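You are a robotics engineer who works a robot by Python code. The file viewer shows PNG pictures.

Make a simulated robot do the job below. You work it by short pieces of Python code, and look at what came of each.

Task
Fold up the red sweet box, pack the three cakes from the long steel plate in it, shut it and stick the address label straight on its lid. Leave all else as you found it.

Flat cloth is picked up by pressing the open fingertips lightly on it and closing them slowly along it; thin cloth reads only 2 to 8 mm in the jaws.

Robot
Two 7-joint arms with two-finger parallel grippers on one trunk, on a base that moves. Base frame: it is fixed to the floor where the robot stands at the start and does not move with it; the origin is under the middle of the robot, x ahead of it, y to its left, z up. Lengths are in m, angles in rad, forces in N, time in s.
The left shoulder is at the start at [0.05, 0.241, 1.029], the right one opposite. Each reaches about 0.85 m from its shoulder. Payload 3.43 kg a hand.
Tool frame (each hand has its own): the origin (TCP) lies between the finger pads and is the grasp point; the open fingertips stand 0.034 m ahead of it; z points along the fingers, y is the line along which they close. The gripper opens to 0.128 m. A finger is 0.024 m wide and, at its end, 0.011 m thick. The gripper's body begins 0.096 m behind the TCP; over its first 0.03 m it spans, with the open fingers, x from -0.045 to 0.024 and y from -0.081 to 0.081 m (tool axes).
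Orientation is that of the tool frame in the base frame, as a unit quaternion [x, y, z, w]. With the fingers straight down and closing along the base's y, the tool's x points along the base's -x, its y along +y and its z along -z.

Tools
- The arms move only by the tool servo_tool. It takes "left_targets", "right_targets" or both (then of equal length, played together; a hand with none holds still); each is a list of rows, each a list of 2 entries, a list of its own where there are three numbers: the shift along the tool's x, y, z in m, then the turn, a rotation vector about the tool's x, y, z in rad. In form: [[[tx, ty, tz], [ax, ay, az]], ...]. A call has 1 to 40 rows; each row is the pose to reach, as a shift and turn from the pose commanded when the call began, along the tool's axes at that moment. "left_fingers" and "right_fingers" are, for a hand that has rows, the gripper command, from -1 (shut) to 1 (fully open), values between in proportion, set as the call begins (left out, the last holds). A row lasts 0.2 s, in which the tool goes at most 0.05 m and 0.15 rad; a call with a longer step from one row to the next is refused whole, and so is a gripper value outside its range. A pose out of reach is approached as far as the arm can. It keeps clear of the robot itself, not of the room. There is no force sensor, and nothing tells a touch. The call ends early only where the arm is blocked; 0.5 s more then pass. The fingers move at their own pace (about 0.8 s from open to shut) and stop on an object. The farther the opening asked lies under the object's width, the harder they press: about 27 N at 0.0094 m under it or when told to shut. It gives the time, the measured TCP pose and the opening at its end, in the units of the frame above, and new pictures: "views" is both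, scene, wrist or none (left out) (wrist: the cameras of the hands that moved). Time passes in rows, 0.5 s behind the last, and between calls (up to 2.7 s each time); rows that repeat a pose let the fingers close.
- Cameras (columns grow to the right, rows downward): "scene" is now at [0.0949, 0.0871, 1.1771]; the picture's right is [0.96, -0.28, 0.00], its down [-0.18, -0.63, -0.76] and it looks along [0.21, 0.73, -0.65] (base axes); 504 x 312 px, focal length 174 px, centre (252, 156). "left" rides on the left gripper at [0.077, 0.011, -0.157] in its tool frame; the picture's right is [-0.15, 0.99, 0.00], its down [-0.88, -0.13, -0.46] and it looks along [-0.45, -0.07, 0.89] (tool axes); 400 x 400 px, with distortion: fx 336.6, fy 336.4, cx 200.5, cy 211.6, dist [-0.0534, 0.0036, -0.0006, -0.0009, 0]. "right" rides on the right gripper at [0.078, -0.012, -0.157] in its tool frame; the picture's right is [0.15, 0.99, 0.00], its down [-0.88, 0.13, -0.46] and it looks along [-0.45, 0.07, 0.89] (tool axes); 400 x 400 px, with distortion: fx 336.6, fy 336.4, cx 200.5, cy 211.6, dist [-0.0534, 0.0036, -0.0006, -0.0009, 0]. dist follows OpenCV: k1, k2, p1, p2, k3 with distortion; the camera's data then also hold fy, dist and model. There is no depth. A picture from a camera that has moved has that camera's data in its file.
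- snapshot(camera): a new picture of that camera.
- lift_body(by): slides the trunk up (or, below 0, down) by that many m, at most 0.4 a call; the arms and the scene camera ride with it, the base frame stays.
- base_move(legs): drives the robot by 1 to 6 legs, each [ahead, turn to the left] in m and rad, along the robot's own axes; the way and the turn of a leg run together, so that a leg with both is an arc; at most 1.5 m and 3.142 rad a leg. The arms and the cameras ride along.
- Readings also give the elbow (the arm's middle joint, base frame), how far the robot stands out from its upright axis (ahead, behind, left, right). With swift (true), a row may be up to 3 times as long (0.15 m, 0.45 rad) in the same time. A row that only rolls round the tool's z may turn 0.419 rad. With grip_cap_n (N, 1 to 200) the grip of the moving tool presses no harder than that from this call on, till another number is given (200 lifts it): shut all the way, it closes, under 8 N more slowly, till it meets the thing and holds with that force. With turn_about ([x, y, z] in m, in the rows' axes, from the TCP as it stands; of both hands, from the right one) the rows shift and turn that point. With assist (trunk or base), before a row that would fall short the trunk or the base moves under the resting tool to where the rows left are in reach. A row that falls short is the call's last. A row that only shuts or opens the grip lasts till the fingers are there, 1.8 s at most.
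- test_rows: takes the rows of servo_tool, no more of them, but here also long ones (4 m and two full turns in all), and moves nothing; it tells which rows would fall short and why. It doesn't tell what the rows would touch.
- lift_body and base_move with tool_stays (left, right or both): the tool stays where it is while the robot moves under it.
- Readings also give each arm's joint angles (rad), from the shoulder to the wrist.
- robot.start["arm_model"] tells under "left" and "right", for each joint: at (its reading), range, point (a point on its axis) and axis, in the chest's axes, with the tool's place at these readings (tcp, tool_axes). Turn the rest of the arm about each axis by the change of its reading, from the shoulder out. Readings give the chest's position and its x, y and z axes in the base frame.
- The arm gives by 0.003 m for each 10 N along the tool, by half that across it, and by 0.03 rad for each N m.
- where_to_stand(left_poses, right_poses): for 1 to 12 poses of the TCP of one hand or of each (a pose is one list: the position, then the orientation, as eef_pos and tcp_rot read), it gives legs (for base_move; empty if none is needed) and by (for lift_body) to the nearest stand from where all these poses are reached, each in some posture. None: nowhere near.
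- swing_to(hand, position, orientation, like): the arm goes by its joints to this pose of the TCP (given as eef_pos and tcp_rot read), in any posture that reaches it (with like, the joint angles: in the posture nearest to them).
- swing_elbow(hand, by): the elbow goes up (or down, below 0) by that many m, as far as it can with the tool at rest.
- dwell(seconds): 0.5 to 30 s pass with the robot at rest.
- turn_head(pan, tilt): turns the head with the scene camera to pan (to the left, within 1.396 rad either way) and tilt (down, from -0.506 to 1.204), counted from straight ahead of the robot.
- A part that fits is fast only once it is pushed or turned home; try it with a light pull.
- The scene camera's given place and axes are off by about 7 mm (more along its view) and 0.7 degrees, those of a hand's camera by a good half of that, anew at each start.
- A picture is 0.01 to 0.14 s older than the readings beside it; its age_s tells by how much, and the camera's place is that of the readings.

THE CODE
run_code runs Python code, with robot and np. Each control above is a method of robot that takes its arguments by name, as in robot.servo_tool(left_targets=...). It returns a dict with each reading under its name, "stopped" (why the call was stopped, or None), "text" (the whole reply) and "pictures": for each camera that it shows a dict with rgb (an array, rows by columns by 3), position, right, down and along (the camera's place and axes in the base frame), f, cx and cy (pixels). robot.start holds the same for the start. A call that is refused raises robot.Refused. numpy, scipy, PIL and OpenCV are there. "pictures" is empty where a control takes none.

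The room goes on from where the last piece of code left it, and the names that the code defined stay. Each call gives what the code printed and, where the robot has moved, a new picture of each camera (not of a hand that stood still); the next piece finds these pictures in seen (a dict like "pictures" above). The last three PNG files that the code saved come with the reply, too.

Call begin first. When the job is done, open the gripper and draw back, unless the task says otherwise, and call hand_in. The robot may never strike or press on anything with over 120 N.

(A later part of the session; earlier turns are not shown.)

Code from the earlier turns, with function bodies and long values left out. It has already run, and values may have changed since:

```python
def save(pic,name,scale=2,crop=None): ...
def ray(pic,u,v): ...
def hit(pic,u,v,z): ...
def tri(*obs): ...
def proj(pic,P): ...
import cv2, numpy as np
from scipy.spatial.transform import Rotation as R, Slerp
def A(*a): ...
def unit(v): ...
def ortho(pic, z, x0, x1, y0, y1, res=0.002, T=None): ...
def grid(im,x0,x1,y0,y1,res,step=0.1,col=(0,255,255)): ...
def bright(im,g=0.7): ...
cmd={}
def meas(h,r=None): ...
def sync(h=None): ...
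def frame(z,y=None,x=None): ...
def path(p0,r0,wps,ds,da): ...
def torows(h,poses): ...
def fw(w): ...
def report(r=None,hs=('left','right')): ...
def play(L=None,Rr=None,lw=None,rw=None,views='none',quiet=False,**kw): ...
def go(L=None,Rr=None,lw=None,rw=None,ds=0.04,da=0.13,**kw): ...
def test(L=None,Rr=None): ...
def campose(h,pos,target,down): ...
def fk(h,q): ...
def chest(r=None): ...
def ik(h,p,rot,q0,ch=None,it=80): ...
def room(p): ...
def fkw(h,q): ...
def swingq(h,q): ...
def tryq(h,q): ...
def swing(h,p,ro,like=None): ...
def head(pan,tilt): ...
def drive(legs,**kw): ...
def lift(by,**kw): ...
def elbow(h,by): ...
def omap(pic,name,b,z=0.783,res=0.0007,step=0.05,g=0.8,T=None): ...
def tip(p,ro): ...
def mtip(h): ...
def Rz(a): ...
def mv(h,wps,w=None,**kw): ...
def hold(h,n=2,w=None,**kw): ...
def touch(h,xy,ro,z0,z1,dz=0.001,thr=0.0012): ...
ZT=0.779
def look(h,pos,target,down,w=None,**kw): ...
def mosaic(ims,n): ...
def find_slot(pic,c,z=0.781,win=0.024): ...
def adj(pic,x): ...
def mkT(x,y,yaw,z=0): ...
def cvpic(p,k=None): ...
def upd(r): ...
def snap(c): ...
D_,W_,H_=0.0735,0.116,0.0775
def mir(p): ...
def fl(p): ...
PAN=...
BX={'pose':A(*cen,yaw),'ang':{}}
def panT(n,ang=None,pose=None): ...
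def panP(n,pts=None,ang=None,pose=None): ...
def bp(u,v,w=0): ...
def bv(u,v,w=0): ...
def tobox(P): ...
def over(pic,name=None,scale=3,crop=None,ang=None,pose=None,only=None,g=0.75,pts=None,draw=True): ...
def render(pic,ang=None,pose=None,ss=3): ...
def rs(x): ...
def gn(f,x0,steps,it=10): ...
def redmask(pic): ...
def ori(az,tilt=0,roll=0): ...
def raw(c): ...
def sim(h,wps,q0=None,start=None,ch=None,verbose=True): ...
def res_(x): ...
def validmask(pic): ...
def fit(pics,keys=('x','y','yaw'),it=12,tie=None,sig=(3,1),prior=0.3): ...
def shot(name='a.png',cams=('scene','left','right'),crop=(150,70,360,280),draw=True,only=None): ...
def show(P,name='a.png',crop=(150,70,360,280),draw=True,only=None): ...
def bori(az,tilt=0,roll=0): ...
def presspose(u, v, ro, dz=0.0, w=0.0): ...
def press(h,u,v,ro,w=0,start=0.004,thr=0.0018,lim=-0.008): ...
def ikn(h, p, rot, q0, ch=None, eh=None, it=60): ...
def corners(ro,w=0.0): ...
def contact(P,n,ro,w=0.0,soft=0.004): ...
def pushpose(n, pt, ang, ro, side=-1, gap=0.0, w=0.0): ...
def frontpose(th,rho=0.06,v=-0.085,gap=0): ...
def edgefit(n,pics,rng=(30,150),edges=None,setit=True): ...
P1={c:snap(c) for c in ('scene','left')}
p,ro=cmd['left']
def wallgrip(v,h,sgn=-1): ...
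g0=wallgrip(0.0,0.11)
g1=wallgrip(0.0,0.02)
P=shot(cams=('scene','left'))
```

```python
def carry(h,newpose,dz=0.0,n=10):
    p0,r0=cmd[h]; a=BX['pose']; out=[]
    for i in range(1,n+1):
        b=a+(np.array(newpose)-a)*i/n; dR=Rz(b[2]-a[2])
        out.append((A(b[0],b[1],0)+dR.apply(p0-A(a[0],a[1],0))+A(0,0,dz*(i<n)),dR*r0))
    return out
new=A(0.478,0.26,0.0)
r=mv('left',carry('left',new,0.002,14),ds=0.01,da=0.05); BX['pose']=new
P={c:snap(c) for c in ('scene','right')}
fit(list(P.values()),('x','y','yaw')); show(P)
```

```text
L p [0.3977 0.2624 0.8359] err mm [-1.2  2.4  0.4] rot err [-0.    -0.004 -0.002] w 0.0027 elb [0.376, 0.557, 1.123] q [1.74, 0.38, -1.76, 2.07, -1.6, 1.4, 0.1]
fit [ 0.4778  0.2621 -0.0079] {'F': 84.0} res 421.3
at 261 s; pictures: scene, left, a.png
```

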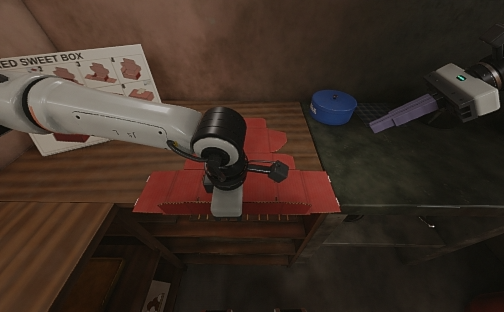

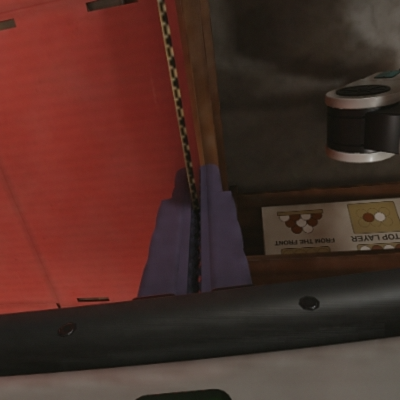

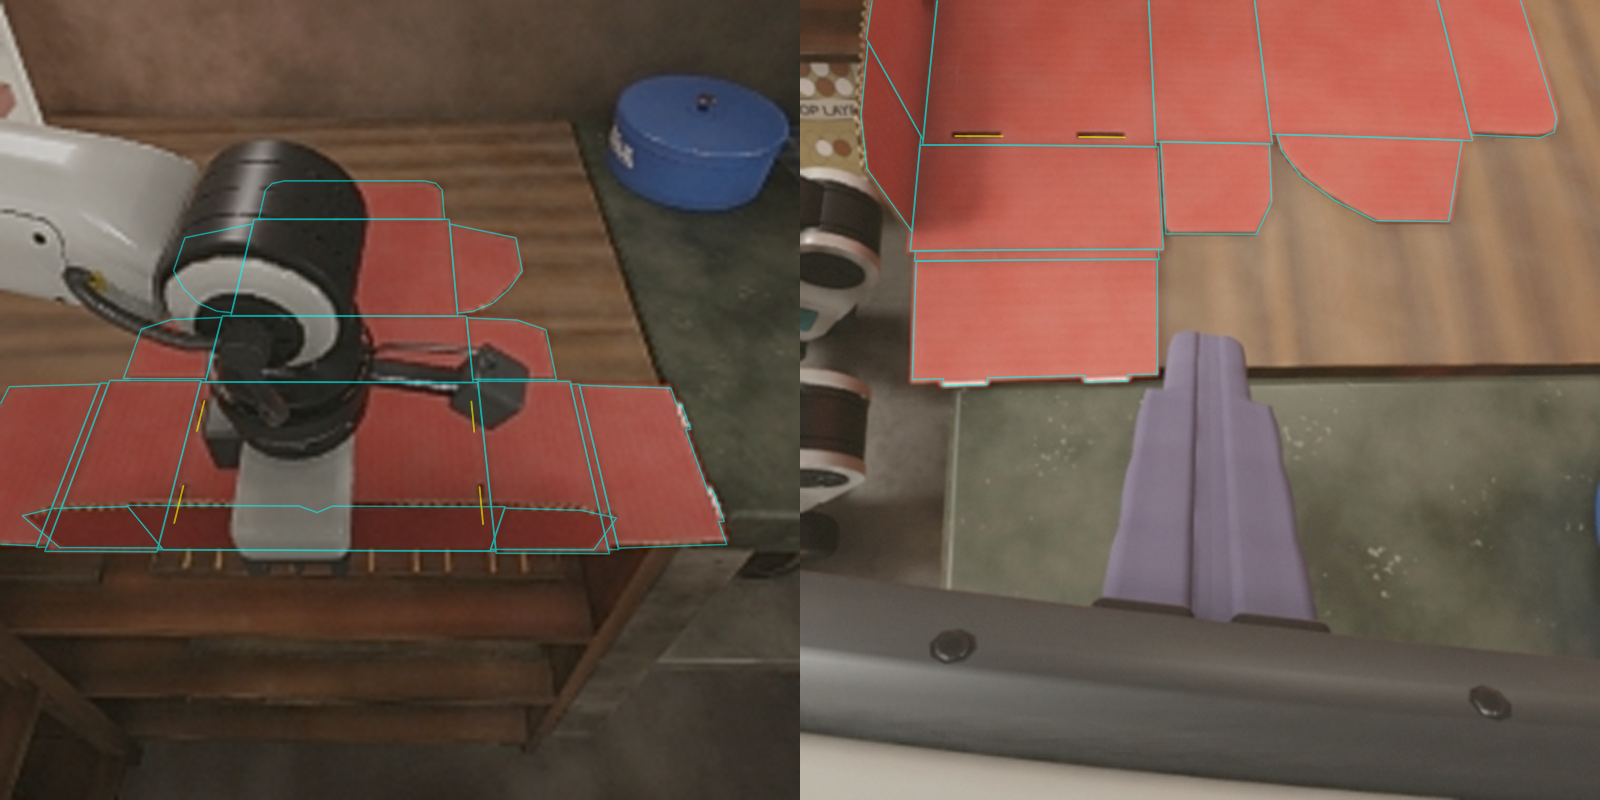

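```python
drive([[0.045,0]],tool_stays='left'); report()
oR=bori(90,72)
def rtip(u,v,h): P=bp(u,v); P[2]=ZT+h; return tip(P,oR)
wr=[rtip(0.15,-0.21,0.08),rtip(0.15,-0.21,0.02)]
sim('right',wr+[rtip(0.15,-0.07,0.02)])
mv('right',wr,ds=0.03)
gL=cmd['left']
hinge=bp(-D_,0)
def tilted(dz,deg):
    dR=R.from_rotvec(bv(0,-1,0)*np.radians(deg)); return (hinge+dR.apply(gL[0]-hinge)+A(0,0,dz),dR*gL[1])
mv('left',[tilted(0.05,3),tilted(0.10,8)],ds=0.012)
P=shot(cams=('scene','right'),draw=False)
```

```text
base [0.0848 0.2139 0.011 ] None
L p [0.3976 0.2617 0.8362] err mm [-1.2  1.7  0.7] rot err [ 0.    -0.001 -0.002] w 0.0027 elb [0.424, 0.552, 1.127] q [1.74, 0.36, -1.75, 2.21, -1.62, 1.41, 0.26]
R p [ 0.5903 -0.1043  0.9732] err mm [0. 0. 0.] rot err [0. 0. 0.] w 0.0 elb [0.269, -0.306, 1.069] q [1.43, 1.19, -1.18, 1.4, -0.94, 1.49, -1.13]
  sim r [ 1.06  0.87 -1.15  1.13 -0.59  1.32 -1.61] err 0.0000 min|q6| 1.31 elb [ 0.33 -0.25  0.98] wr [ 0.62 -0.21  0.94]
  sim r [ 0.98  0.8  -1.16  1.   -0.6   1.34 -1.75] err 0.0000 min|q6| 1.33 elb [ 0.33 -0.23  0.96] wr [ 0.62 -0.21  0.88]
  sim r [ 1.    0.64 -1.22  1.19 -0.68  1.02 -1.59] err 0.0000 min|q6| 1.02 elb [ 0.36 -0.19  0.94] wr [ 0.63 -0.07  0.88]
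R p [0.6267 0.0188 0.8097] err mm [0.8 0.2 0.2] rot err [0.001 0.002 0.001] w 0.0 elb [0.332, -0.232, 0.954] q [0.97, 0.79, -1.12, 0.98, -0.63, 1.36, -1.73]
L p [0.39   0.2622 0.936 ] err mm [-1.5  2.1  1.8] rot err [ 0.     0.    -0.002] w 0.0027 elb [0.407, 0.553, 1.189] q [1.94, 0.36, -1.54, 2.27, -1.43, 1.55, 0.32]
at 268 s; pictures: scene, right, left, a.png
```

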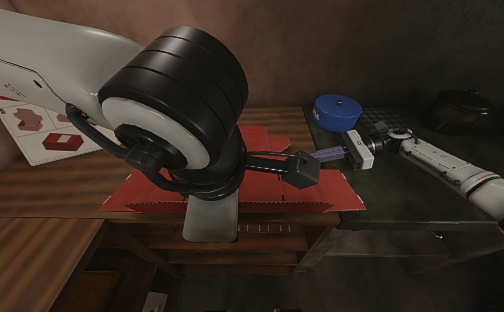

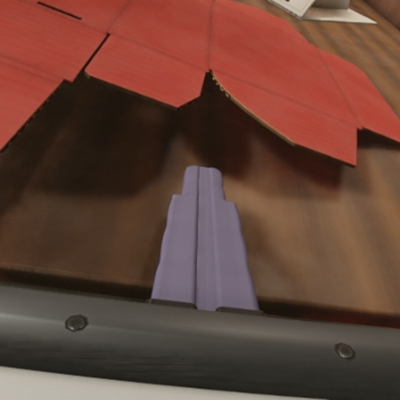

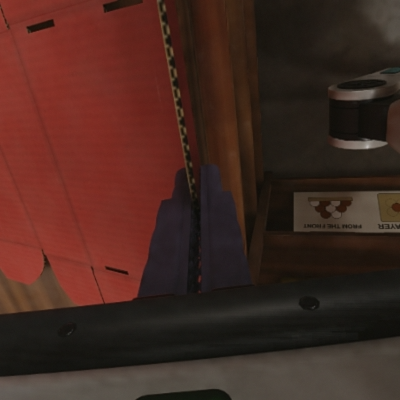

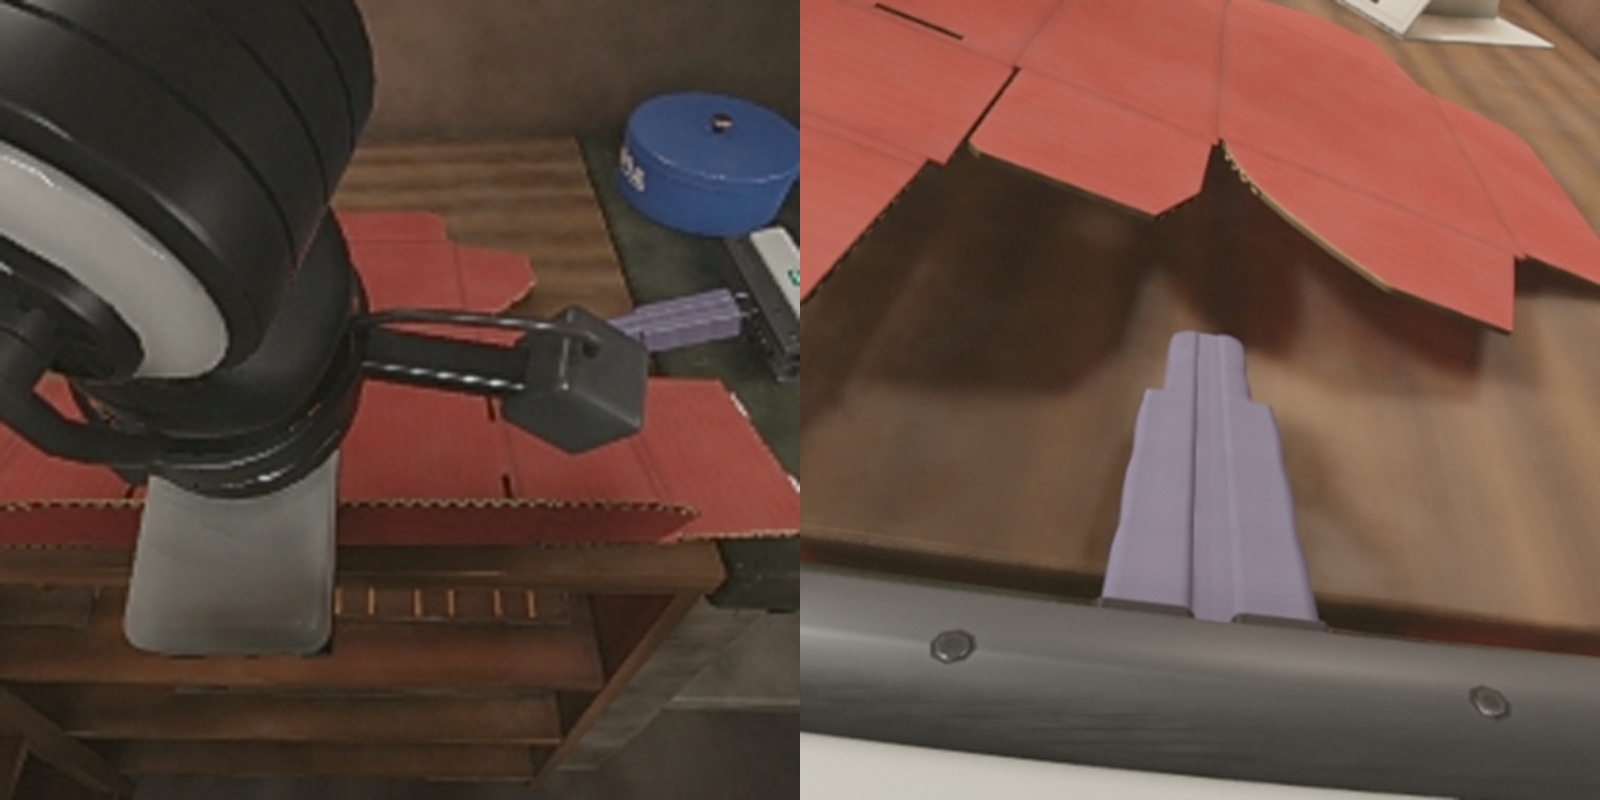

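```python
def hitY(pic,u,v,y):
    o,d=ray(pic,u,v); return o+d*(y-o[1])/d[1]
print(hitY(P['right'],179,108,0.08)-A(0,0,ZT), hitY(P['right'],87,76,0.08)-A(0,0,ZT))
mv('left',[tilted(0.115,8)],ds=0.012)
mv('right',[rtip(0.148,-0.075,0.018)],ds=0.015)
P=shot(cams=('scene','right'),draw=False)
```

```text
[0.6072 0.08   0.0546] [0.5534 0.08   0.0668]
L p [0.3911 0.2607 0.9516] err mm [-0.4  0.7  2.4] rot err [-0.002  0.001 -0.002] w 0.0027 elb [0.403, 0.553, 1.192] q [1.96, 0.37, -1.51, 2.25, -1.39, 1.57, 0.3]
R p [0.6241 0.1559 0.81  ] err mm [-0.9  2.3  2.5] rot err [0.001 0.002 0.001] w 0.0 elb [0.357, -0.194, 0.94] q [0.98, 0.65, -1.19, 1.19, -0.69, 1.04, -1.58]
at 271 s; pictures: scene, right, left, a.png
```

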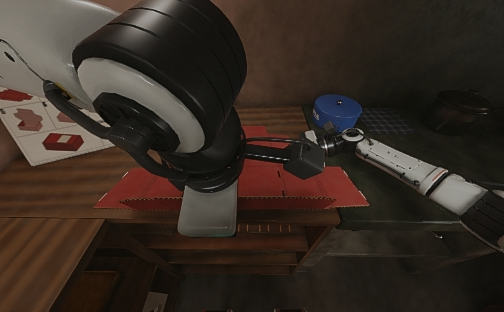

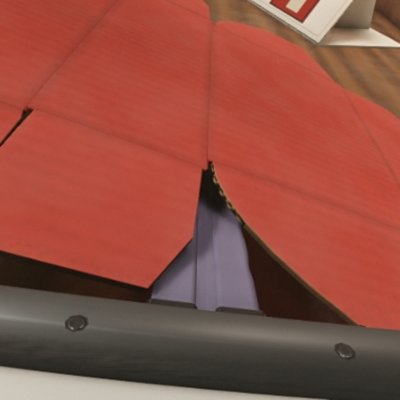

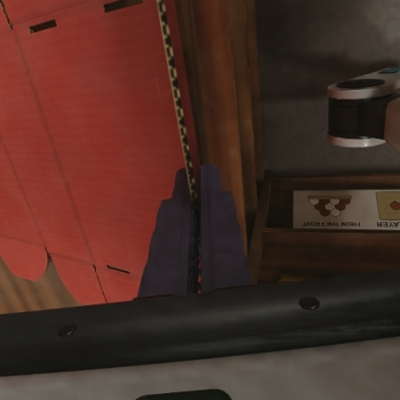

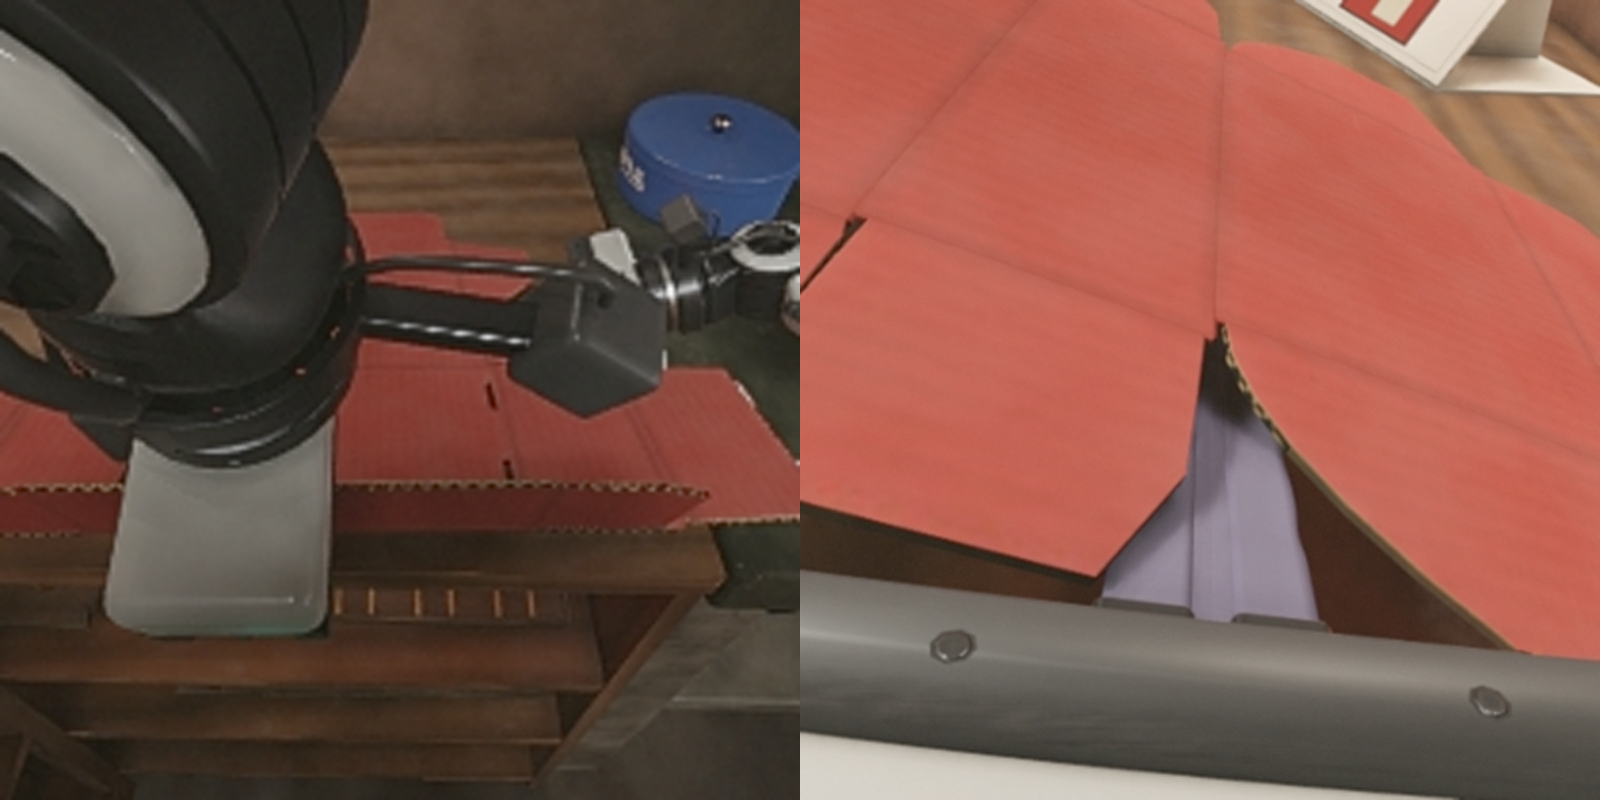

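```python
mv('right',[rtip(0.143,-0.075,0.017)],quiet=True)
mv('left',[tilted(0.05,8),tilted(-0.003,8)],ds=0.008)
P=shot('a.png',cams=('scene','right'),draw=False)
hold('left',2,w=0.04)
p,ro=cmd['left']; mv('left',(p-ro.apply([0,0,0.09]),ro),ds=0.02)
P=shot('b.png',cams=('left','right'),draw=True)
```

```text
L p [0.3908 0.2619 0.8323] err mm [-0.6  1.8  1.1] rot err [-0.005 -0.005  0.005] w 0.0027 elb [0.428, 0.538, 1.132] q [1.76, 0.32, -1.79, 2.32, -1.78, 1.43, 0.44]
L p [0.3908 0.2616 0.8323] err mm [-0.6  1.6  1.1] rot err [ 0.004 -0.005 -0.004] w 0.0396 elb [0.424, 0.538, 1.132] q [1.76, 0.32, -1.79, 2.31, -1.77, 1.43, 0.44]
L p [0.3688 0.2611 0.9189] err mm [-0.9  1.   0.4] rot err [ 0.002 -0.006 -0.004] w 0.0396 elb [0.409, 0.541, 1.183] q [1.93, 0.33, -1.57, 2.34, -1.46, 1.52, 0.42]
at 278 s; pictures: scene, right, left, a.png, b.png
```

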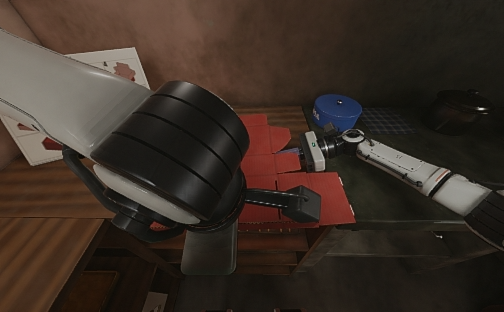

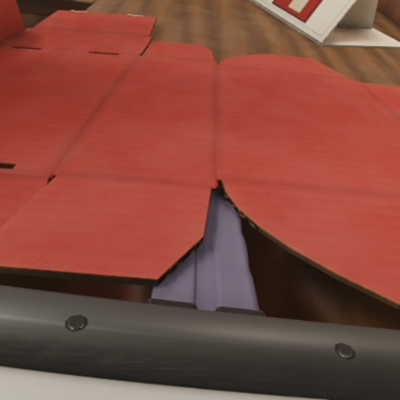

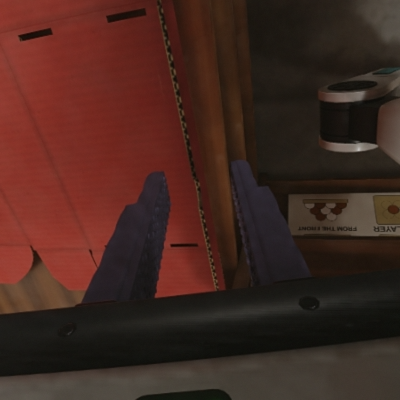

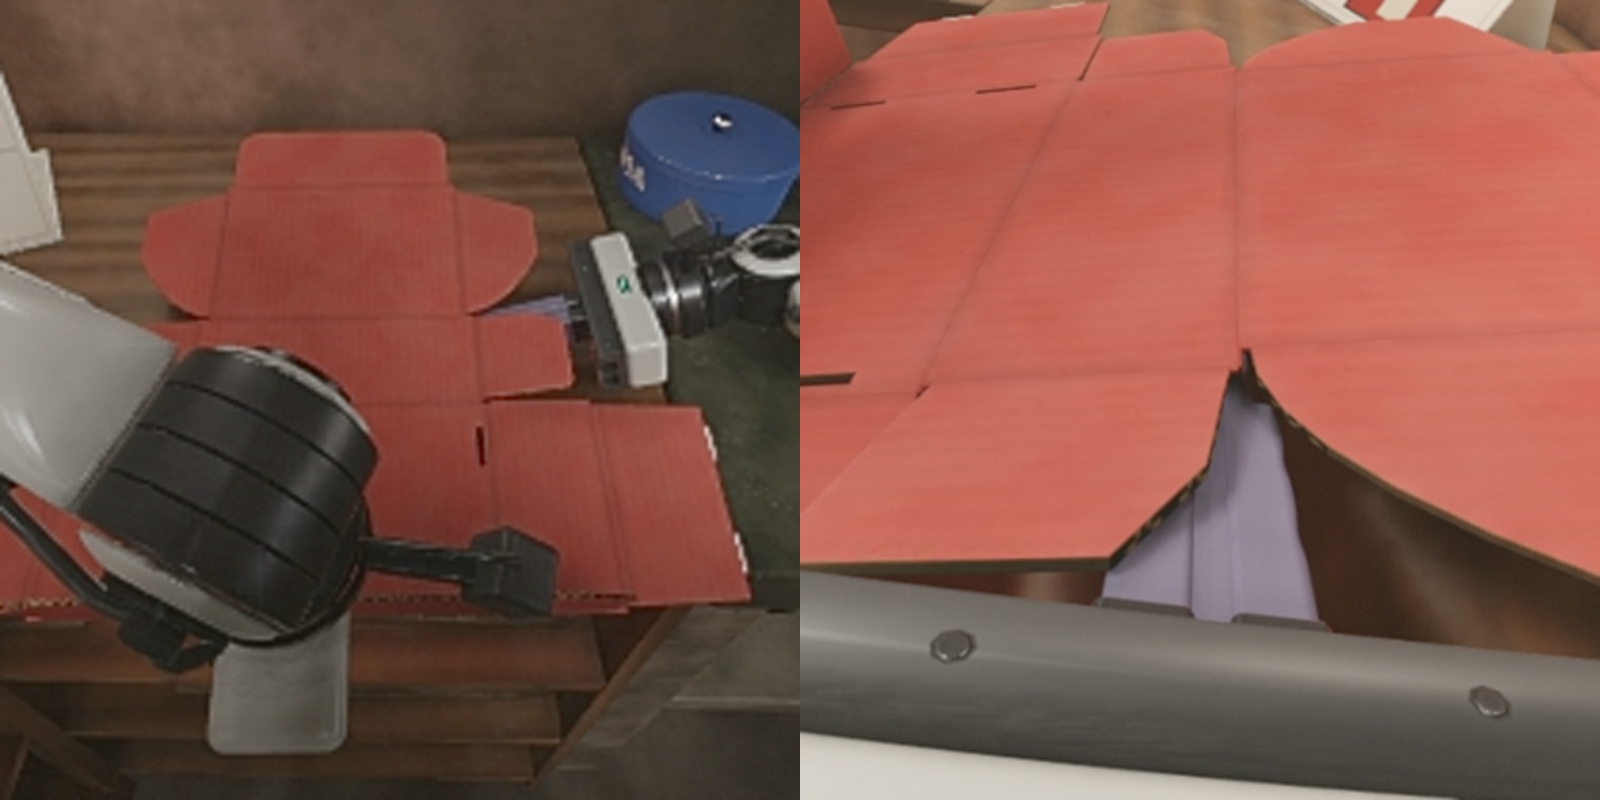

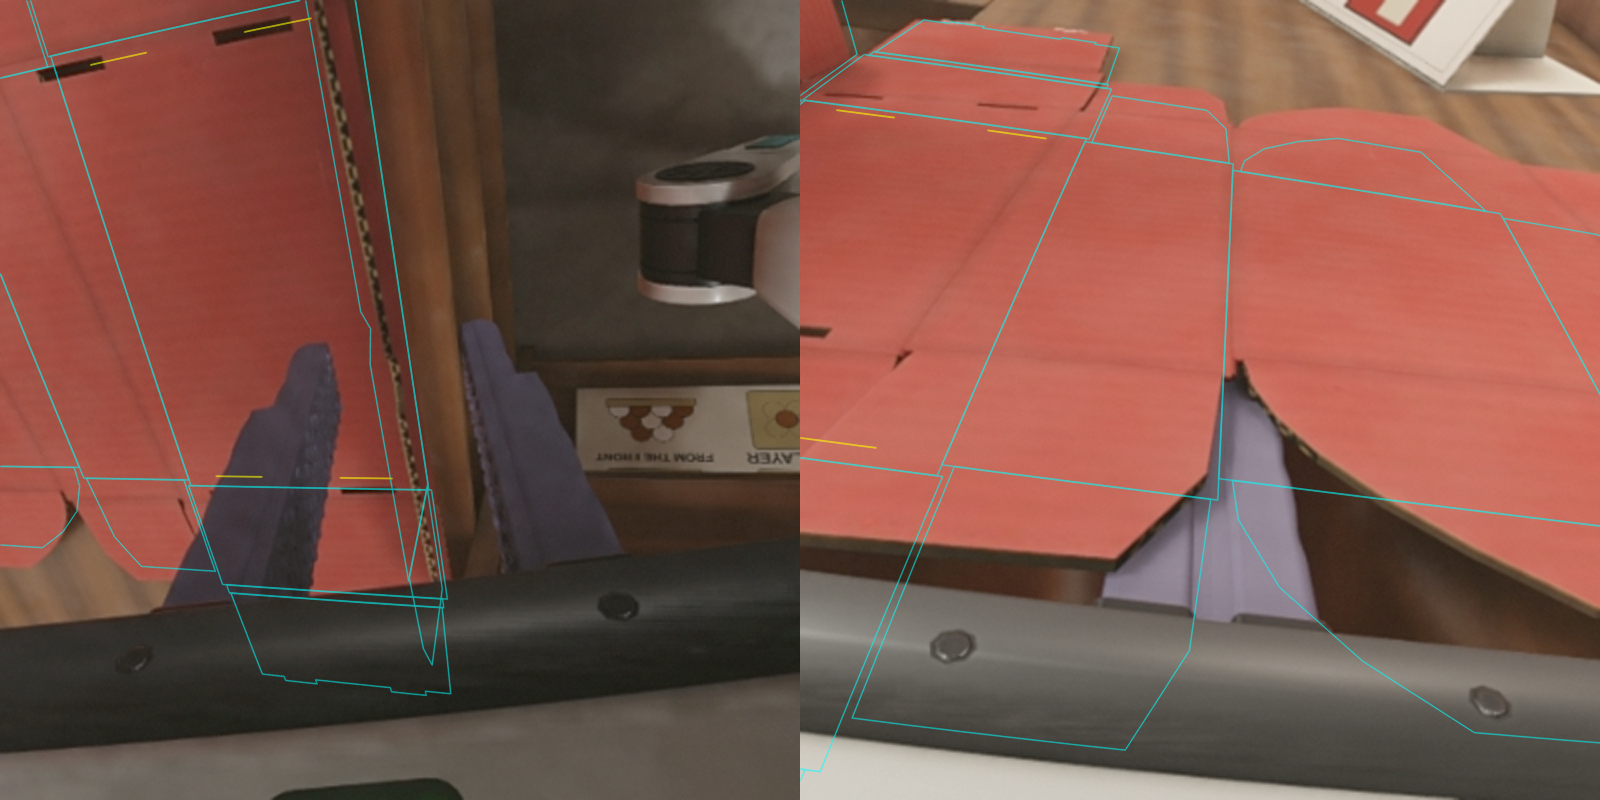

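```python
oH=bori(0,38,180)
wl=[tip([0.47,0.26,0.92],ori(-150,0)),presspose(0.025,-0.025,oH,0.08,0.07),presspose(0.025,-0.025,oH,0.0,0.07)]
sim('left',wl); test(L=wl)
for az in (10,20):
    o2=bori(az,38,180); print(az); sim('left',[wl[0],presspose(0.025,-0.025,o2,0.08),presspose(0.025,-0.025,o2,0.0)])
```

```text
sim l [ 1.81  0.37 -1.49  1.81 -1.31  1.68 -1.16] err 0.0000 min|q6| 1.52 elb [0.42 0.55 1.15] wr [0.47 0.26 1.19]
  sim l [ 1.85  0.24 -1.77  2.24 -2.04  1.58 -1.12] err 0.0000 min|q6| 1.57 elb [0.43 0.51 1.16] wr [0.34 0.24 1.08]
  sim l [ 1.71  0.18 -1.96  2.21 -2.28  1.53 -1.01] err 0.0000 min|q6| 1.53 elb [0.44 0.5  1.11] wr [0.34 0.24 1.  ]
every row is in reach
10
  sim l [ 1.81  0.37 -1.49  1.81 -1.31  1.68 -1.16] err 0.0000 min|q6| 1.52 elb [0.42 0.55 1.15] wr [0.47 0.26 1.19]
  sim l [ 1.88  0.14 -1.78  2.16 -1.96  1.64 -0.96] err 0.0000 min|q6| 1.62 elb [0.43 0.48 1.17] wr [0.34 0.21 1.08]
  sim l [ 1.74  0.08 -1.96  2.12 -2.16  1.58 -0.85] err 0.0000 min|q6| 1.58 elb [0.44 0.47 1.12] wr [0.34 0.21 1.  ]
20
  sim l [ 1.81  0.37 -1.49  1.81 -1.31  1.68 -1.16] err 0.0000 min|q6| 1.52 elb [0.42 0.55 1.15] wr [0.47 0.26 1.19]
  sim l [ 1.89  0.05 -1.79  2.05 -1.86  1.7  -0.83] err 0.0000 min|q6| 1.65 elb [0.43 0.46 1.17] wr [0.35 0.18 1.08]
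  sim l [ 1.76 -0.01 -1.96  2.02 -2.03  1.62 -0.72] err 0.0000 min|q6| 1.62 elb [0.44 0.44 1.13] wr [0.35 0.18 1.  ]
at 278 s; pictures: scene
```

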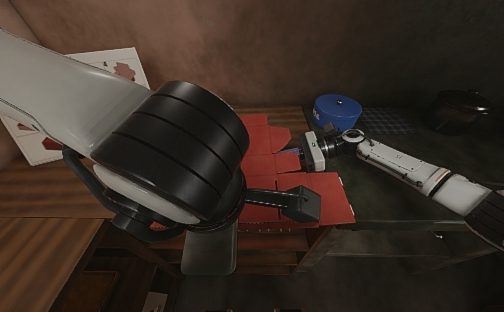

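```python
mv('left',wl[:2],w=0.07)
mv('left',presspose(0.027,-0.025,oH,0.03),ds=0.02,quiet=True)
mv('left',presspose(0.027,-0.025,oH,0.008),ds=0.005)
BX['ang'].update(B=28,eBR=15)
P=shot('a.png')
```

```text
L p [0.4794 0.2371 0.8987] err mm [-2.3  0.   1.9] rot err [ 0.003 -0.006 -0.005] w 0.0697 elb [0.422, 0.519, 1.157] q [1.84, 0.24, -1.77, 2.26, -2.06, 1.59, -1.12]
L p [0.484  0.2374 0.8277] err mm [0.3 0.4 2.9] rot err [-0.001 -0.014 -0.001] w 0.0694 elb [0.435, 0.502, 1.116] q [1.71, 0.2, -1.93, 2.22, -2.27, 1.54, -1.03]
at 284 s; pictures: scene, left, a.png, w_a.png
```

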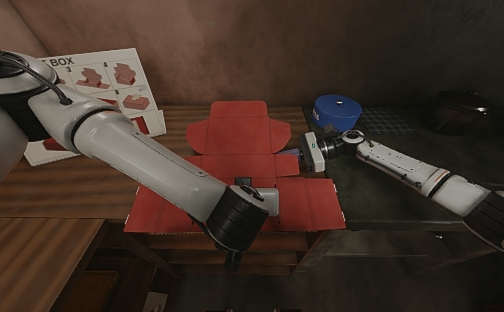

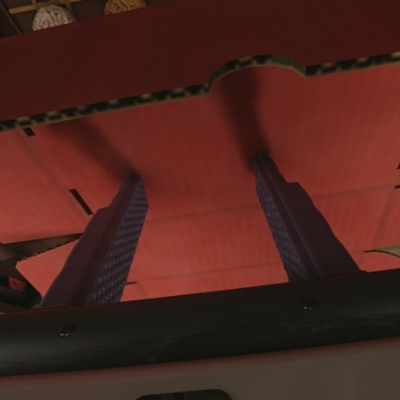

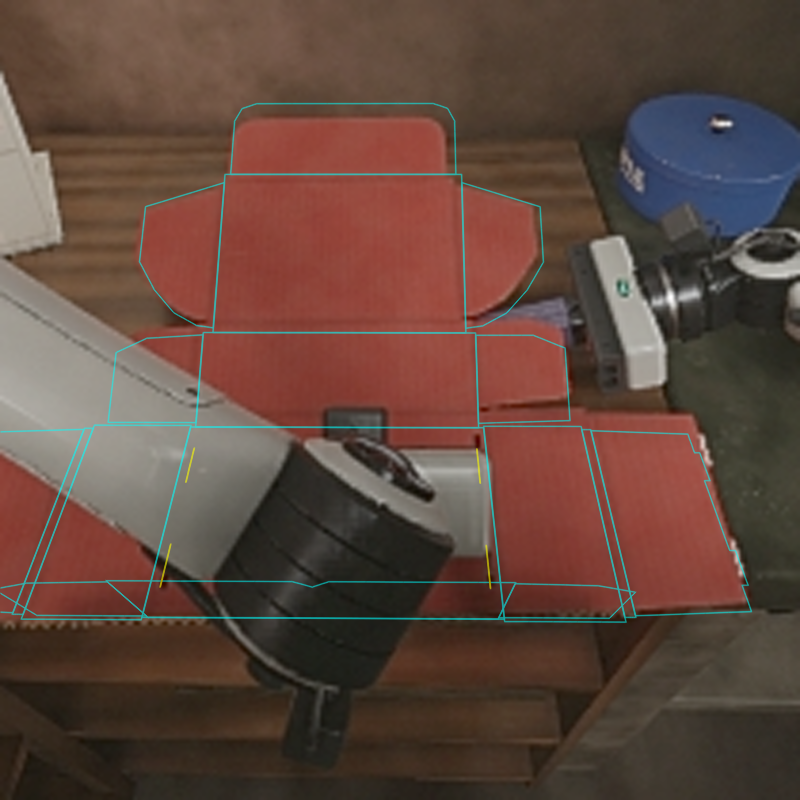

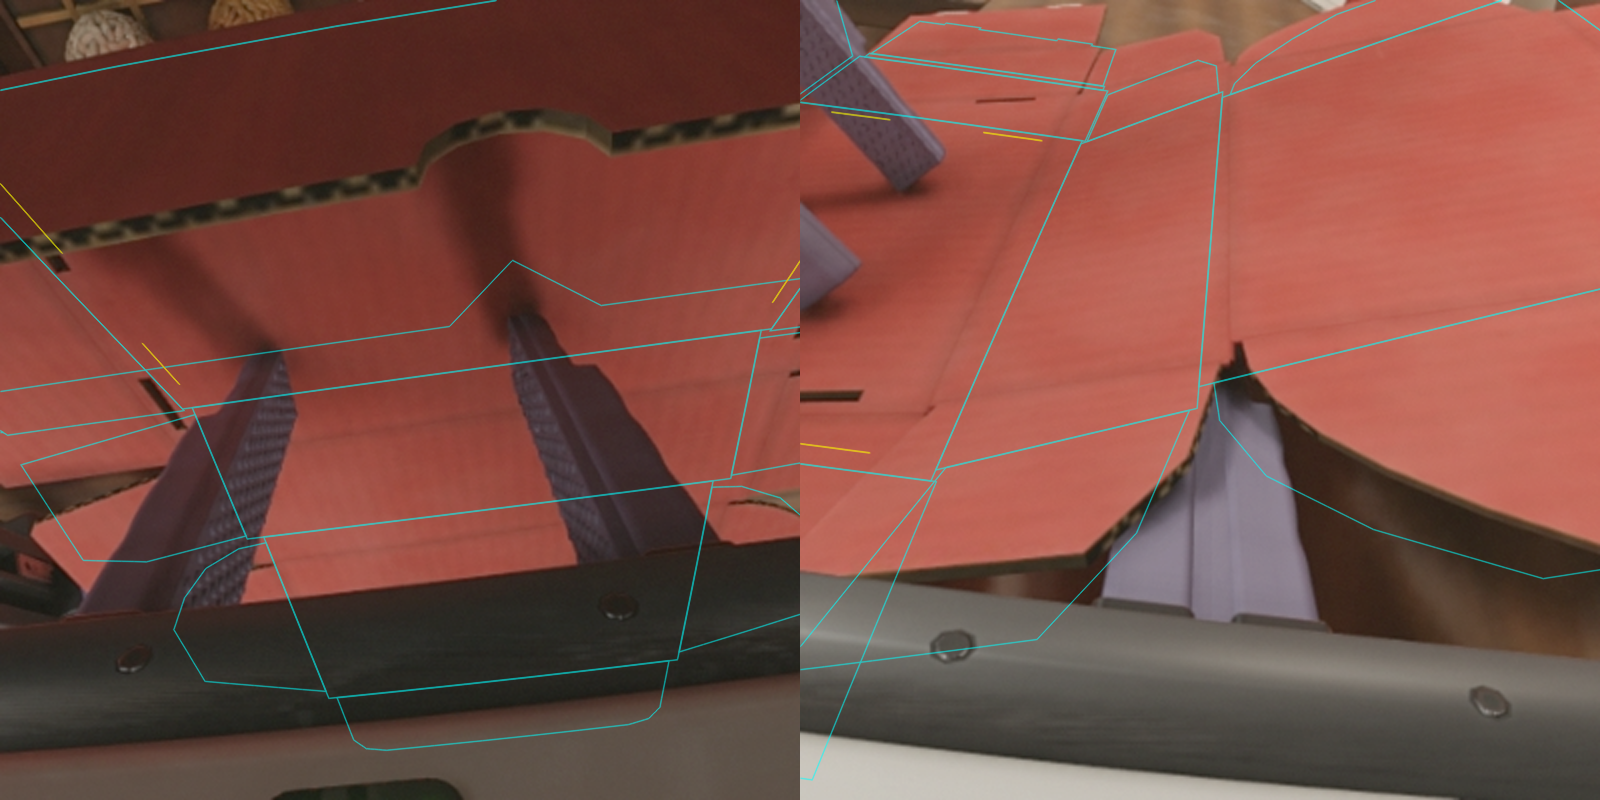

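```python
press('left',0.027,-0.025,oH,start=0.005,thr=0.0035,lim=-0.005)
report()
P=shot('a.png')
```

```text
press left [(3.5, 6.6)]
L p [0.4853 0.2367 0.8269] err mm [ 1.6 -0.4  6.6] rot err [-0.001 -0.018 -0.003] w 0.0694 elb [0.438, 0.505, 1.115] q [1.71, 0.2, -1.94, 2.22, -2.28, 1.54, -1.03]
R p [0.6188 0.155  0.8077] err mm [-1.2  1.4  1.2] rot err [0.005 0.001 0.001] w 0.0 elb [0.352, -0.2, 0.939] q [0.98, 0.66, -1.22, 1.21, -0.67, 1.02, -1.6]
at 285 s; pictures: scene, a.png, w_a.png
```

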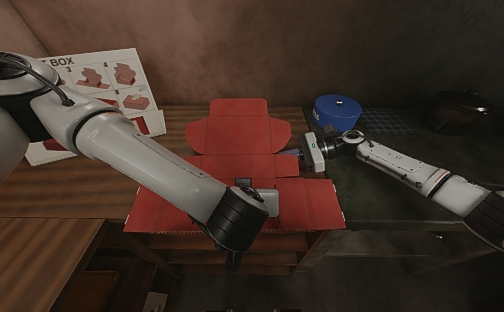

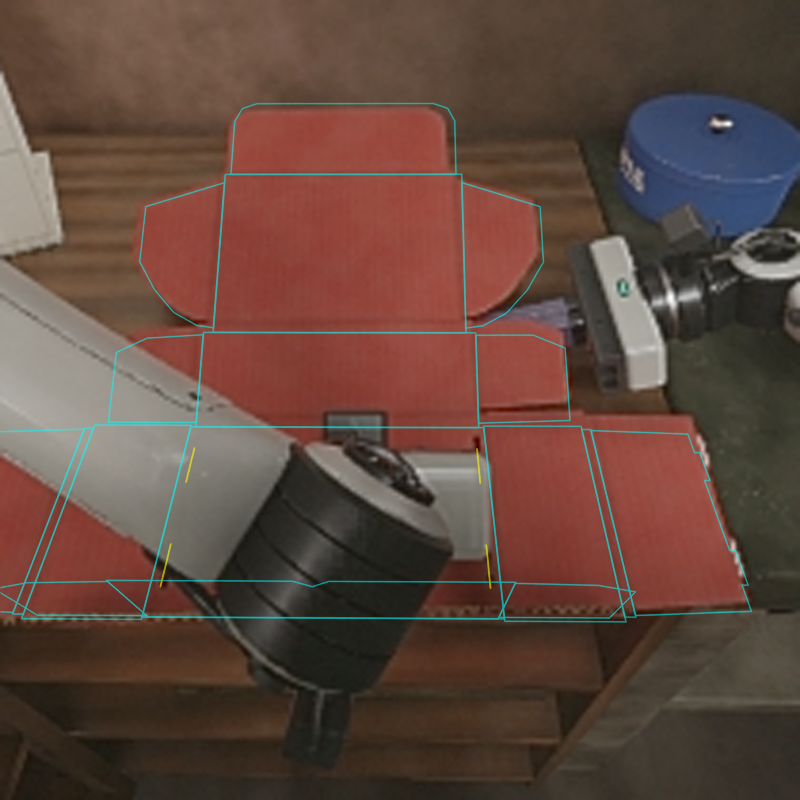

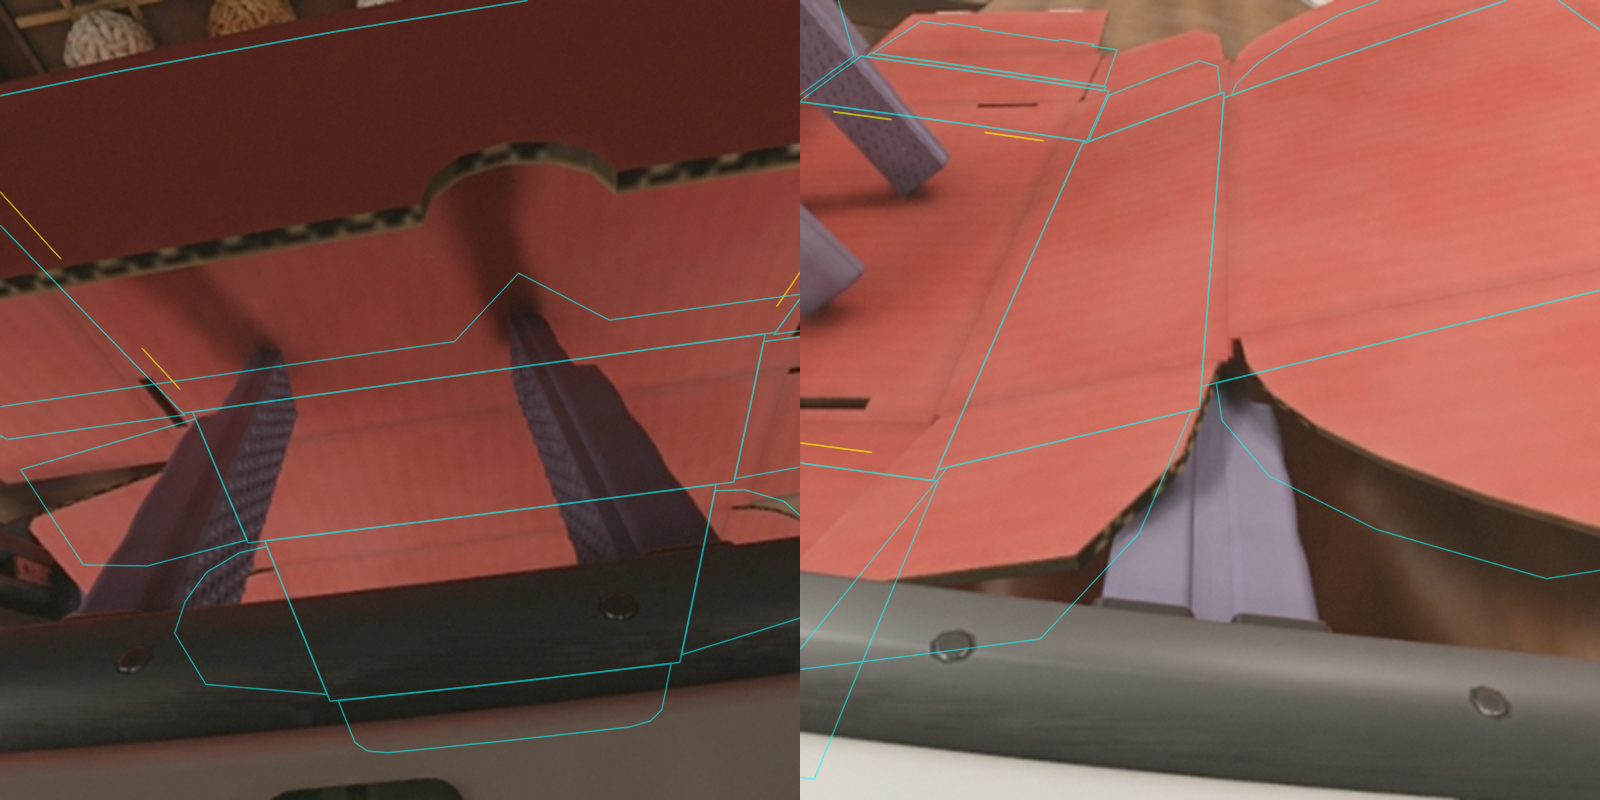

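```python
for dz,u in ((0.0,0.140),(-0.003,0.137),(-0.006,0.134)):
    go(L=presspose(0.027,-0.025,oH,dz),Rr=rtip(u,-0.075,0.017))
    print('height',meas('left')[0][2]-presspose(0.027,-0.025,oH,0)[0][2])
P=shot('a.png')
```

```text
L p [0.4838 0.2381 0.8242] err mm [0.1 1.  7.4] rot err [-0.001 -0.02  -0.004] w 0.0694 elb [0.436, 0.502, 1.114] q [1.7, 0.2, -1.94, 2.22, -2.29, 1.54, -1.02]
R p [0.617  0.1562 0.8076] err mm [0.  2.6 1.1] rot err [ 0.003  0.001 -0.004] w 0.0 elb [0.353, -0.2, 0.945] q [0.97, 0.67, -1.21, 1.23, -0.67, 1.01, -1.6]
height 0.007419696673463538
L p [0.4842 0.2372 0.8211] err mm [0.5 0.1 7.3] rot err [-0.001 -0.02  -0.004] w 0.0694 elb [0.437, 0.498, 1.111] q [1.7, 0.19, -1.95, 2.22, -2.3, 1.54, -1.02]
R p [0.6145 0.1551 0.8063] err mm [ 0.5  1.4 -0.2] rot err [ 0.003  0.001 -0.001] w 0.0 elb [0.352, -0.201, 0.942] q [0.97, 0.68, -1.21, 1.25, -0.68, 1.0, -1.59]
height 0.004319696673463547
L p [0.4841 0.2371 0.8183] err mm [0.4 0.1 7.5] rot err [ 0.001 -0.021 -0.004] w 0.0694 elb [0.436, 0.5, 1.11] q [1.69, 0.19, -1.96, 2.21, -2.31, 1.54, -1.02]
R p [0.612  0.1549 0.8067] err mm [1.  1.2 0.2] rot err [0.004 0.003 0.002] w 0.0 elb [0.351, -0.205, 0.942] q [0.96, 0.69, -1.21, 1.26, -0.68, 1.0, -1.59]
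height 0.001519696673463522
at 287 s; pictures: scene, right, left, a.png, w_a.png
```

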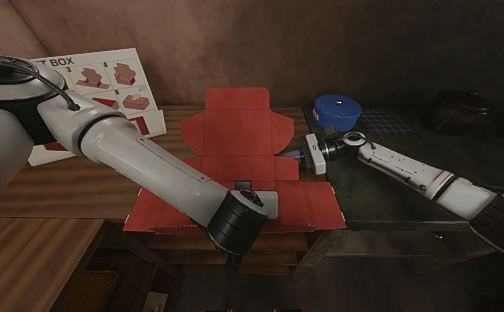

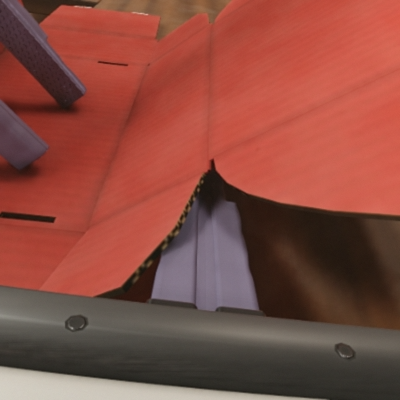

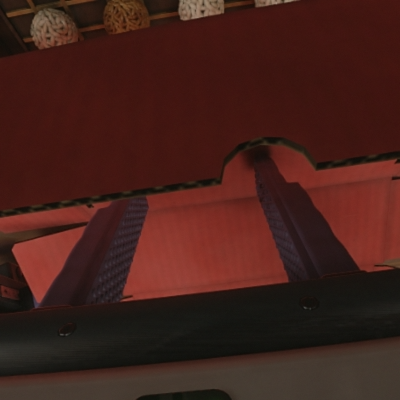

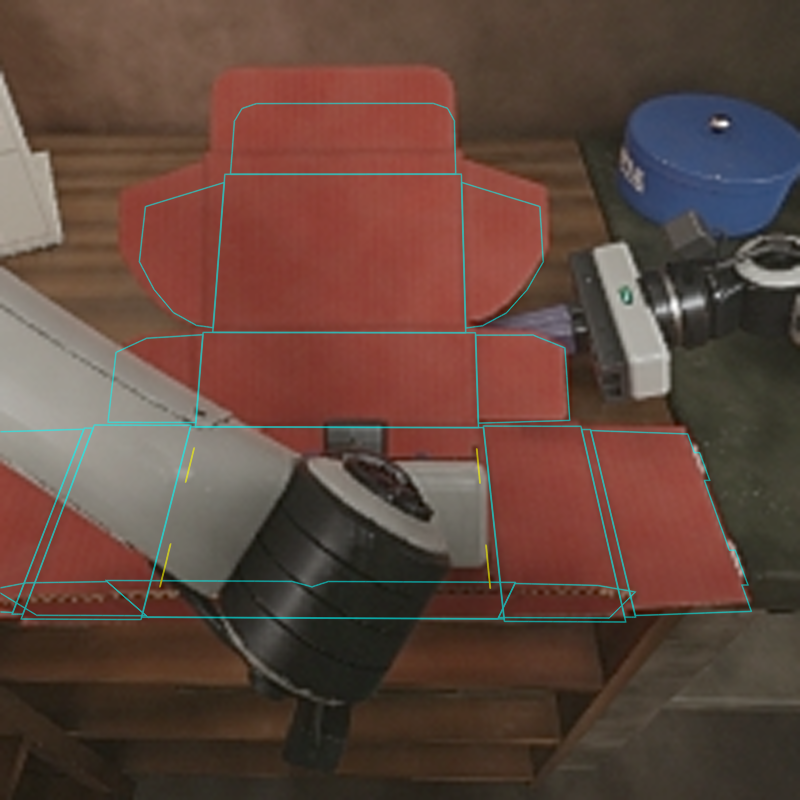

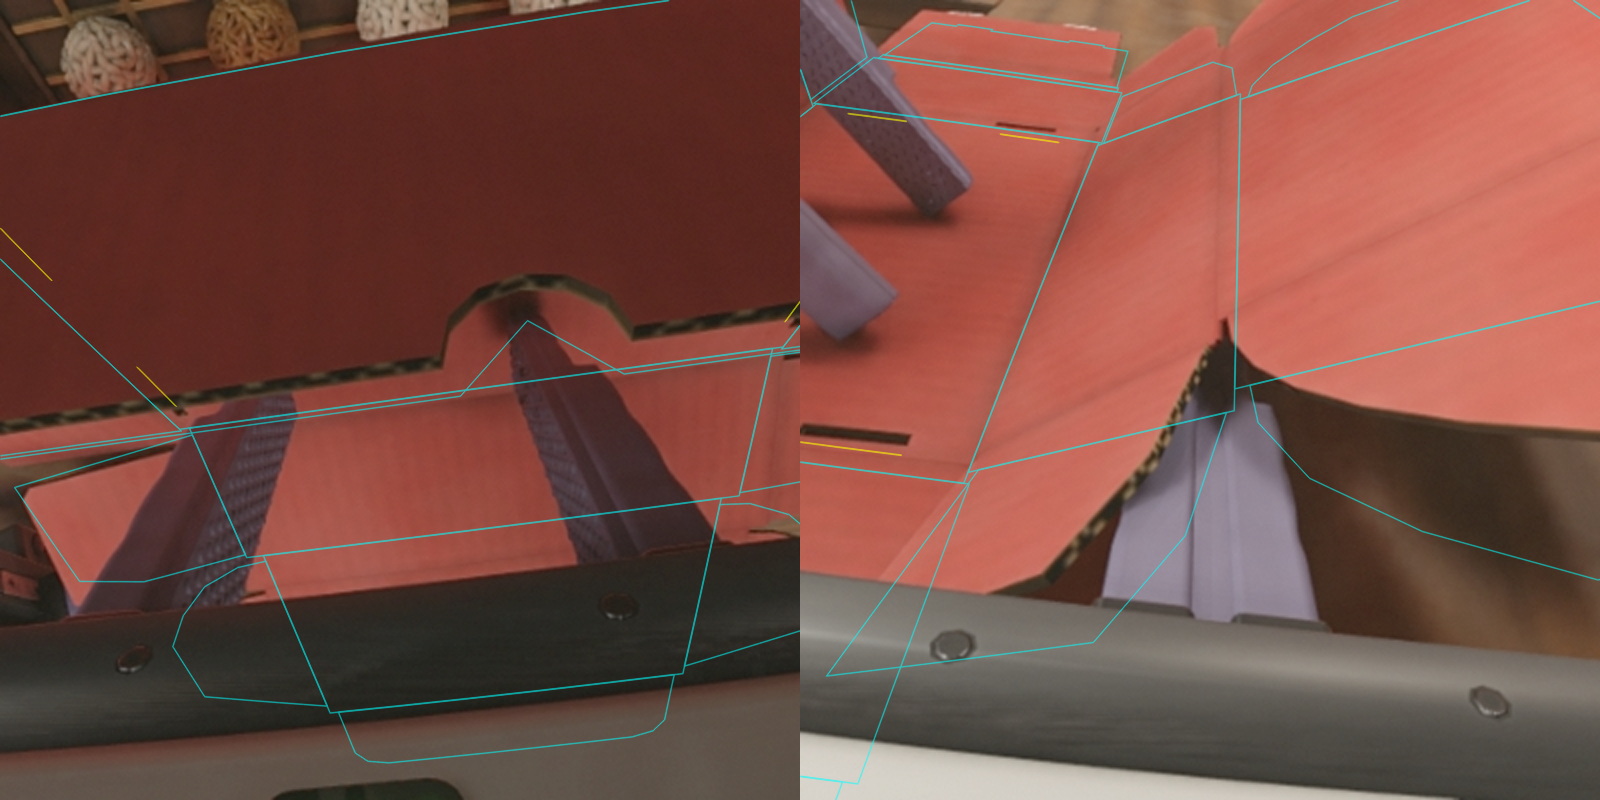

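```python
BX['pose']=A(0.477,0.265,-0.005); BX['ang'].update(B=40,eBR=0)
def backpose(th,rho=0.06,v=-0.075,gap=0.0):
    az=np.interp(th,[40,75],[92,104]); ro=bori(az,72)
    extra=np.interp(th,[40,60,75],[0.009,0.004,0.0])
    return pushpose('B',(D_+rho,v),{'B':th},ro,gap=gap+extra)
print(cmd['right'][0],backpose(40)[0],backpose(50)[0])
wr=[backpose(t) for t in (50,60,70,80,90,100)]
sim('right',wr[-1:])
mv('left',presspose(0.027,-0.029,oH,-0.0065),quiet=True) if False else None
mv('right',wr,ds=0.008); report(hs=['left'])
BX['ang'].update(B=98)
P=shot('a.png',crop=(130,20,390,280))
```

```text
[0.611  0.1537 0.8065] [0.6131 0.1539 0.8116] [0.6076 0.1546 0.8223]
  sim r [ 1.05  0.71 -1.23  1.35 -0.67  1.19 -1.55] err 0.0000 min|q6| 1.05 elb [ 0.36 -0.21  0.96] wr [ 0.61 -0.06  0.93]
R p [0.5604 0.1617 0.8562] err mm [1.7 0.3 1.6] rot err [-0.003 -0.007 -0.002] w 0.0 elb [0.358, -0.208, 0.963] q [1.05, 0.71, -1.22, 1.35, -0.69, 1.2, -1.54]
L p [0.4831 0.2366 0.8163] err mm [-0.6 -0.4  5.5] rot err [-0.001 -0.018 -0.007] w 0.0694 elb [0.437, 0.504, 1.109] q [1.69, 0.19, -1.96, 2.21, -2.31, 1.53, -1.02]
at 290 s; pictures: scene, right, a.png, w_a.png
```

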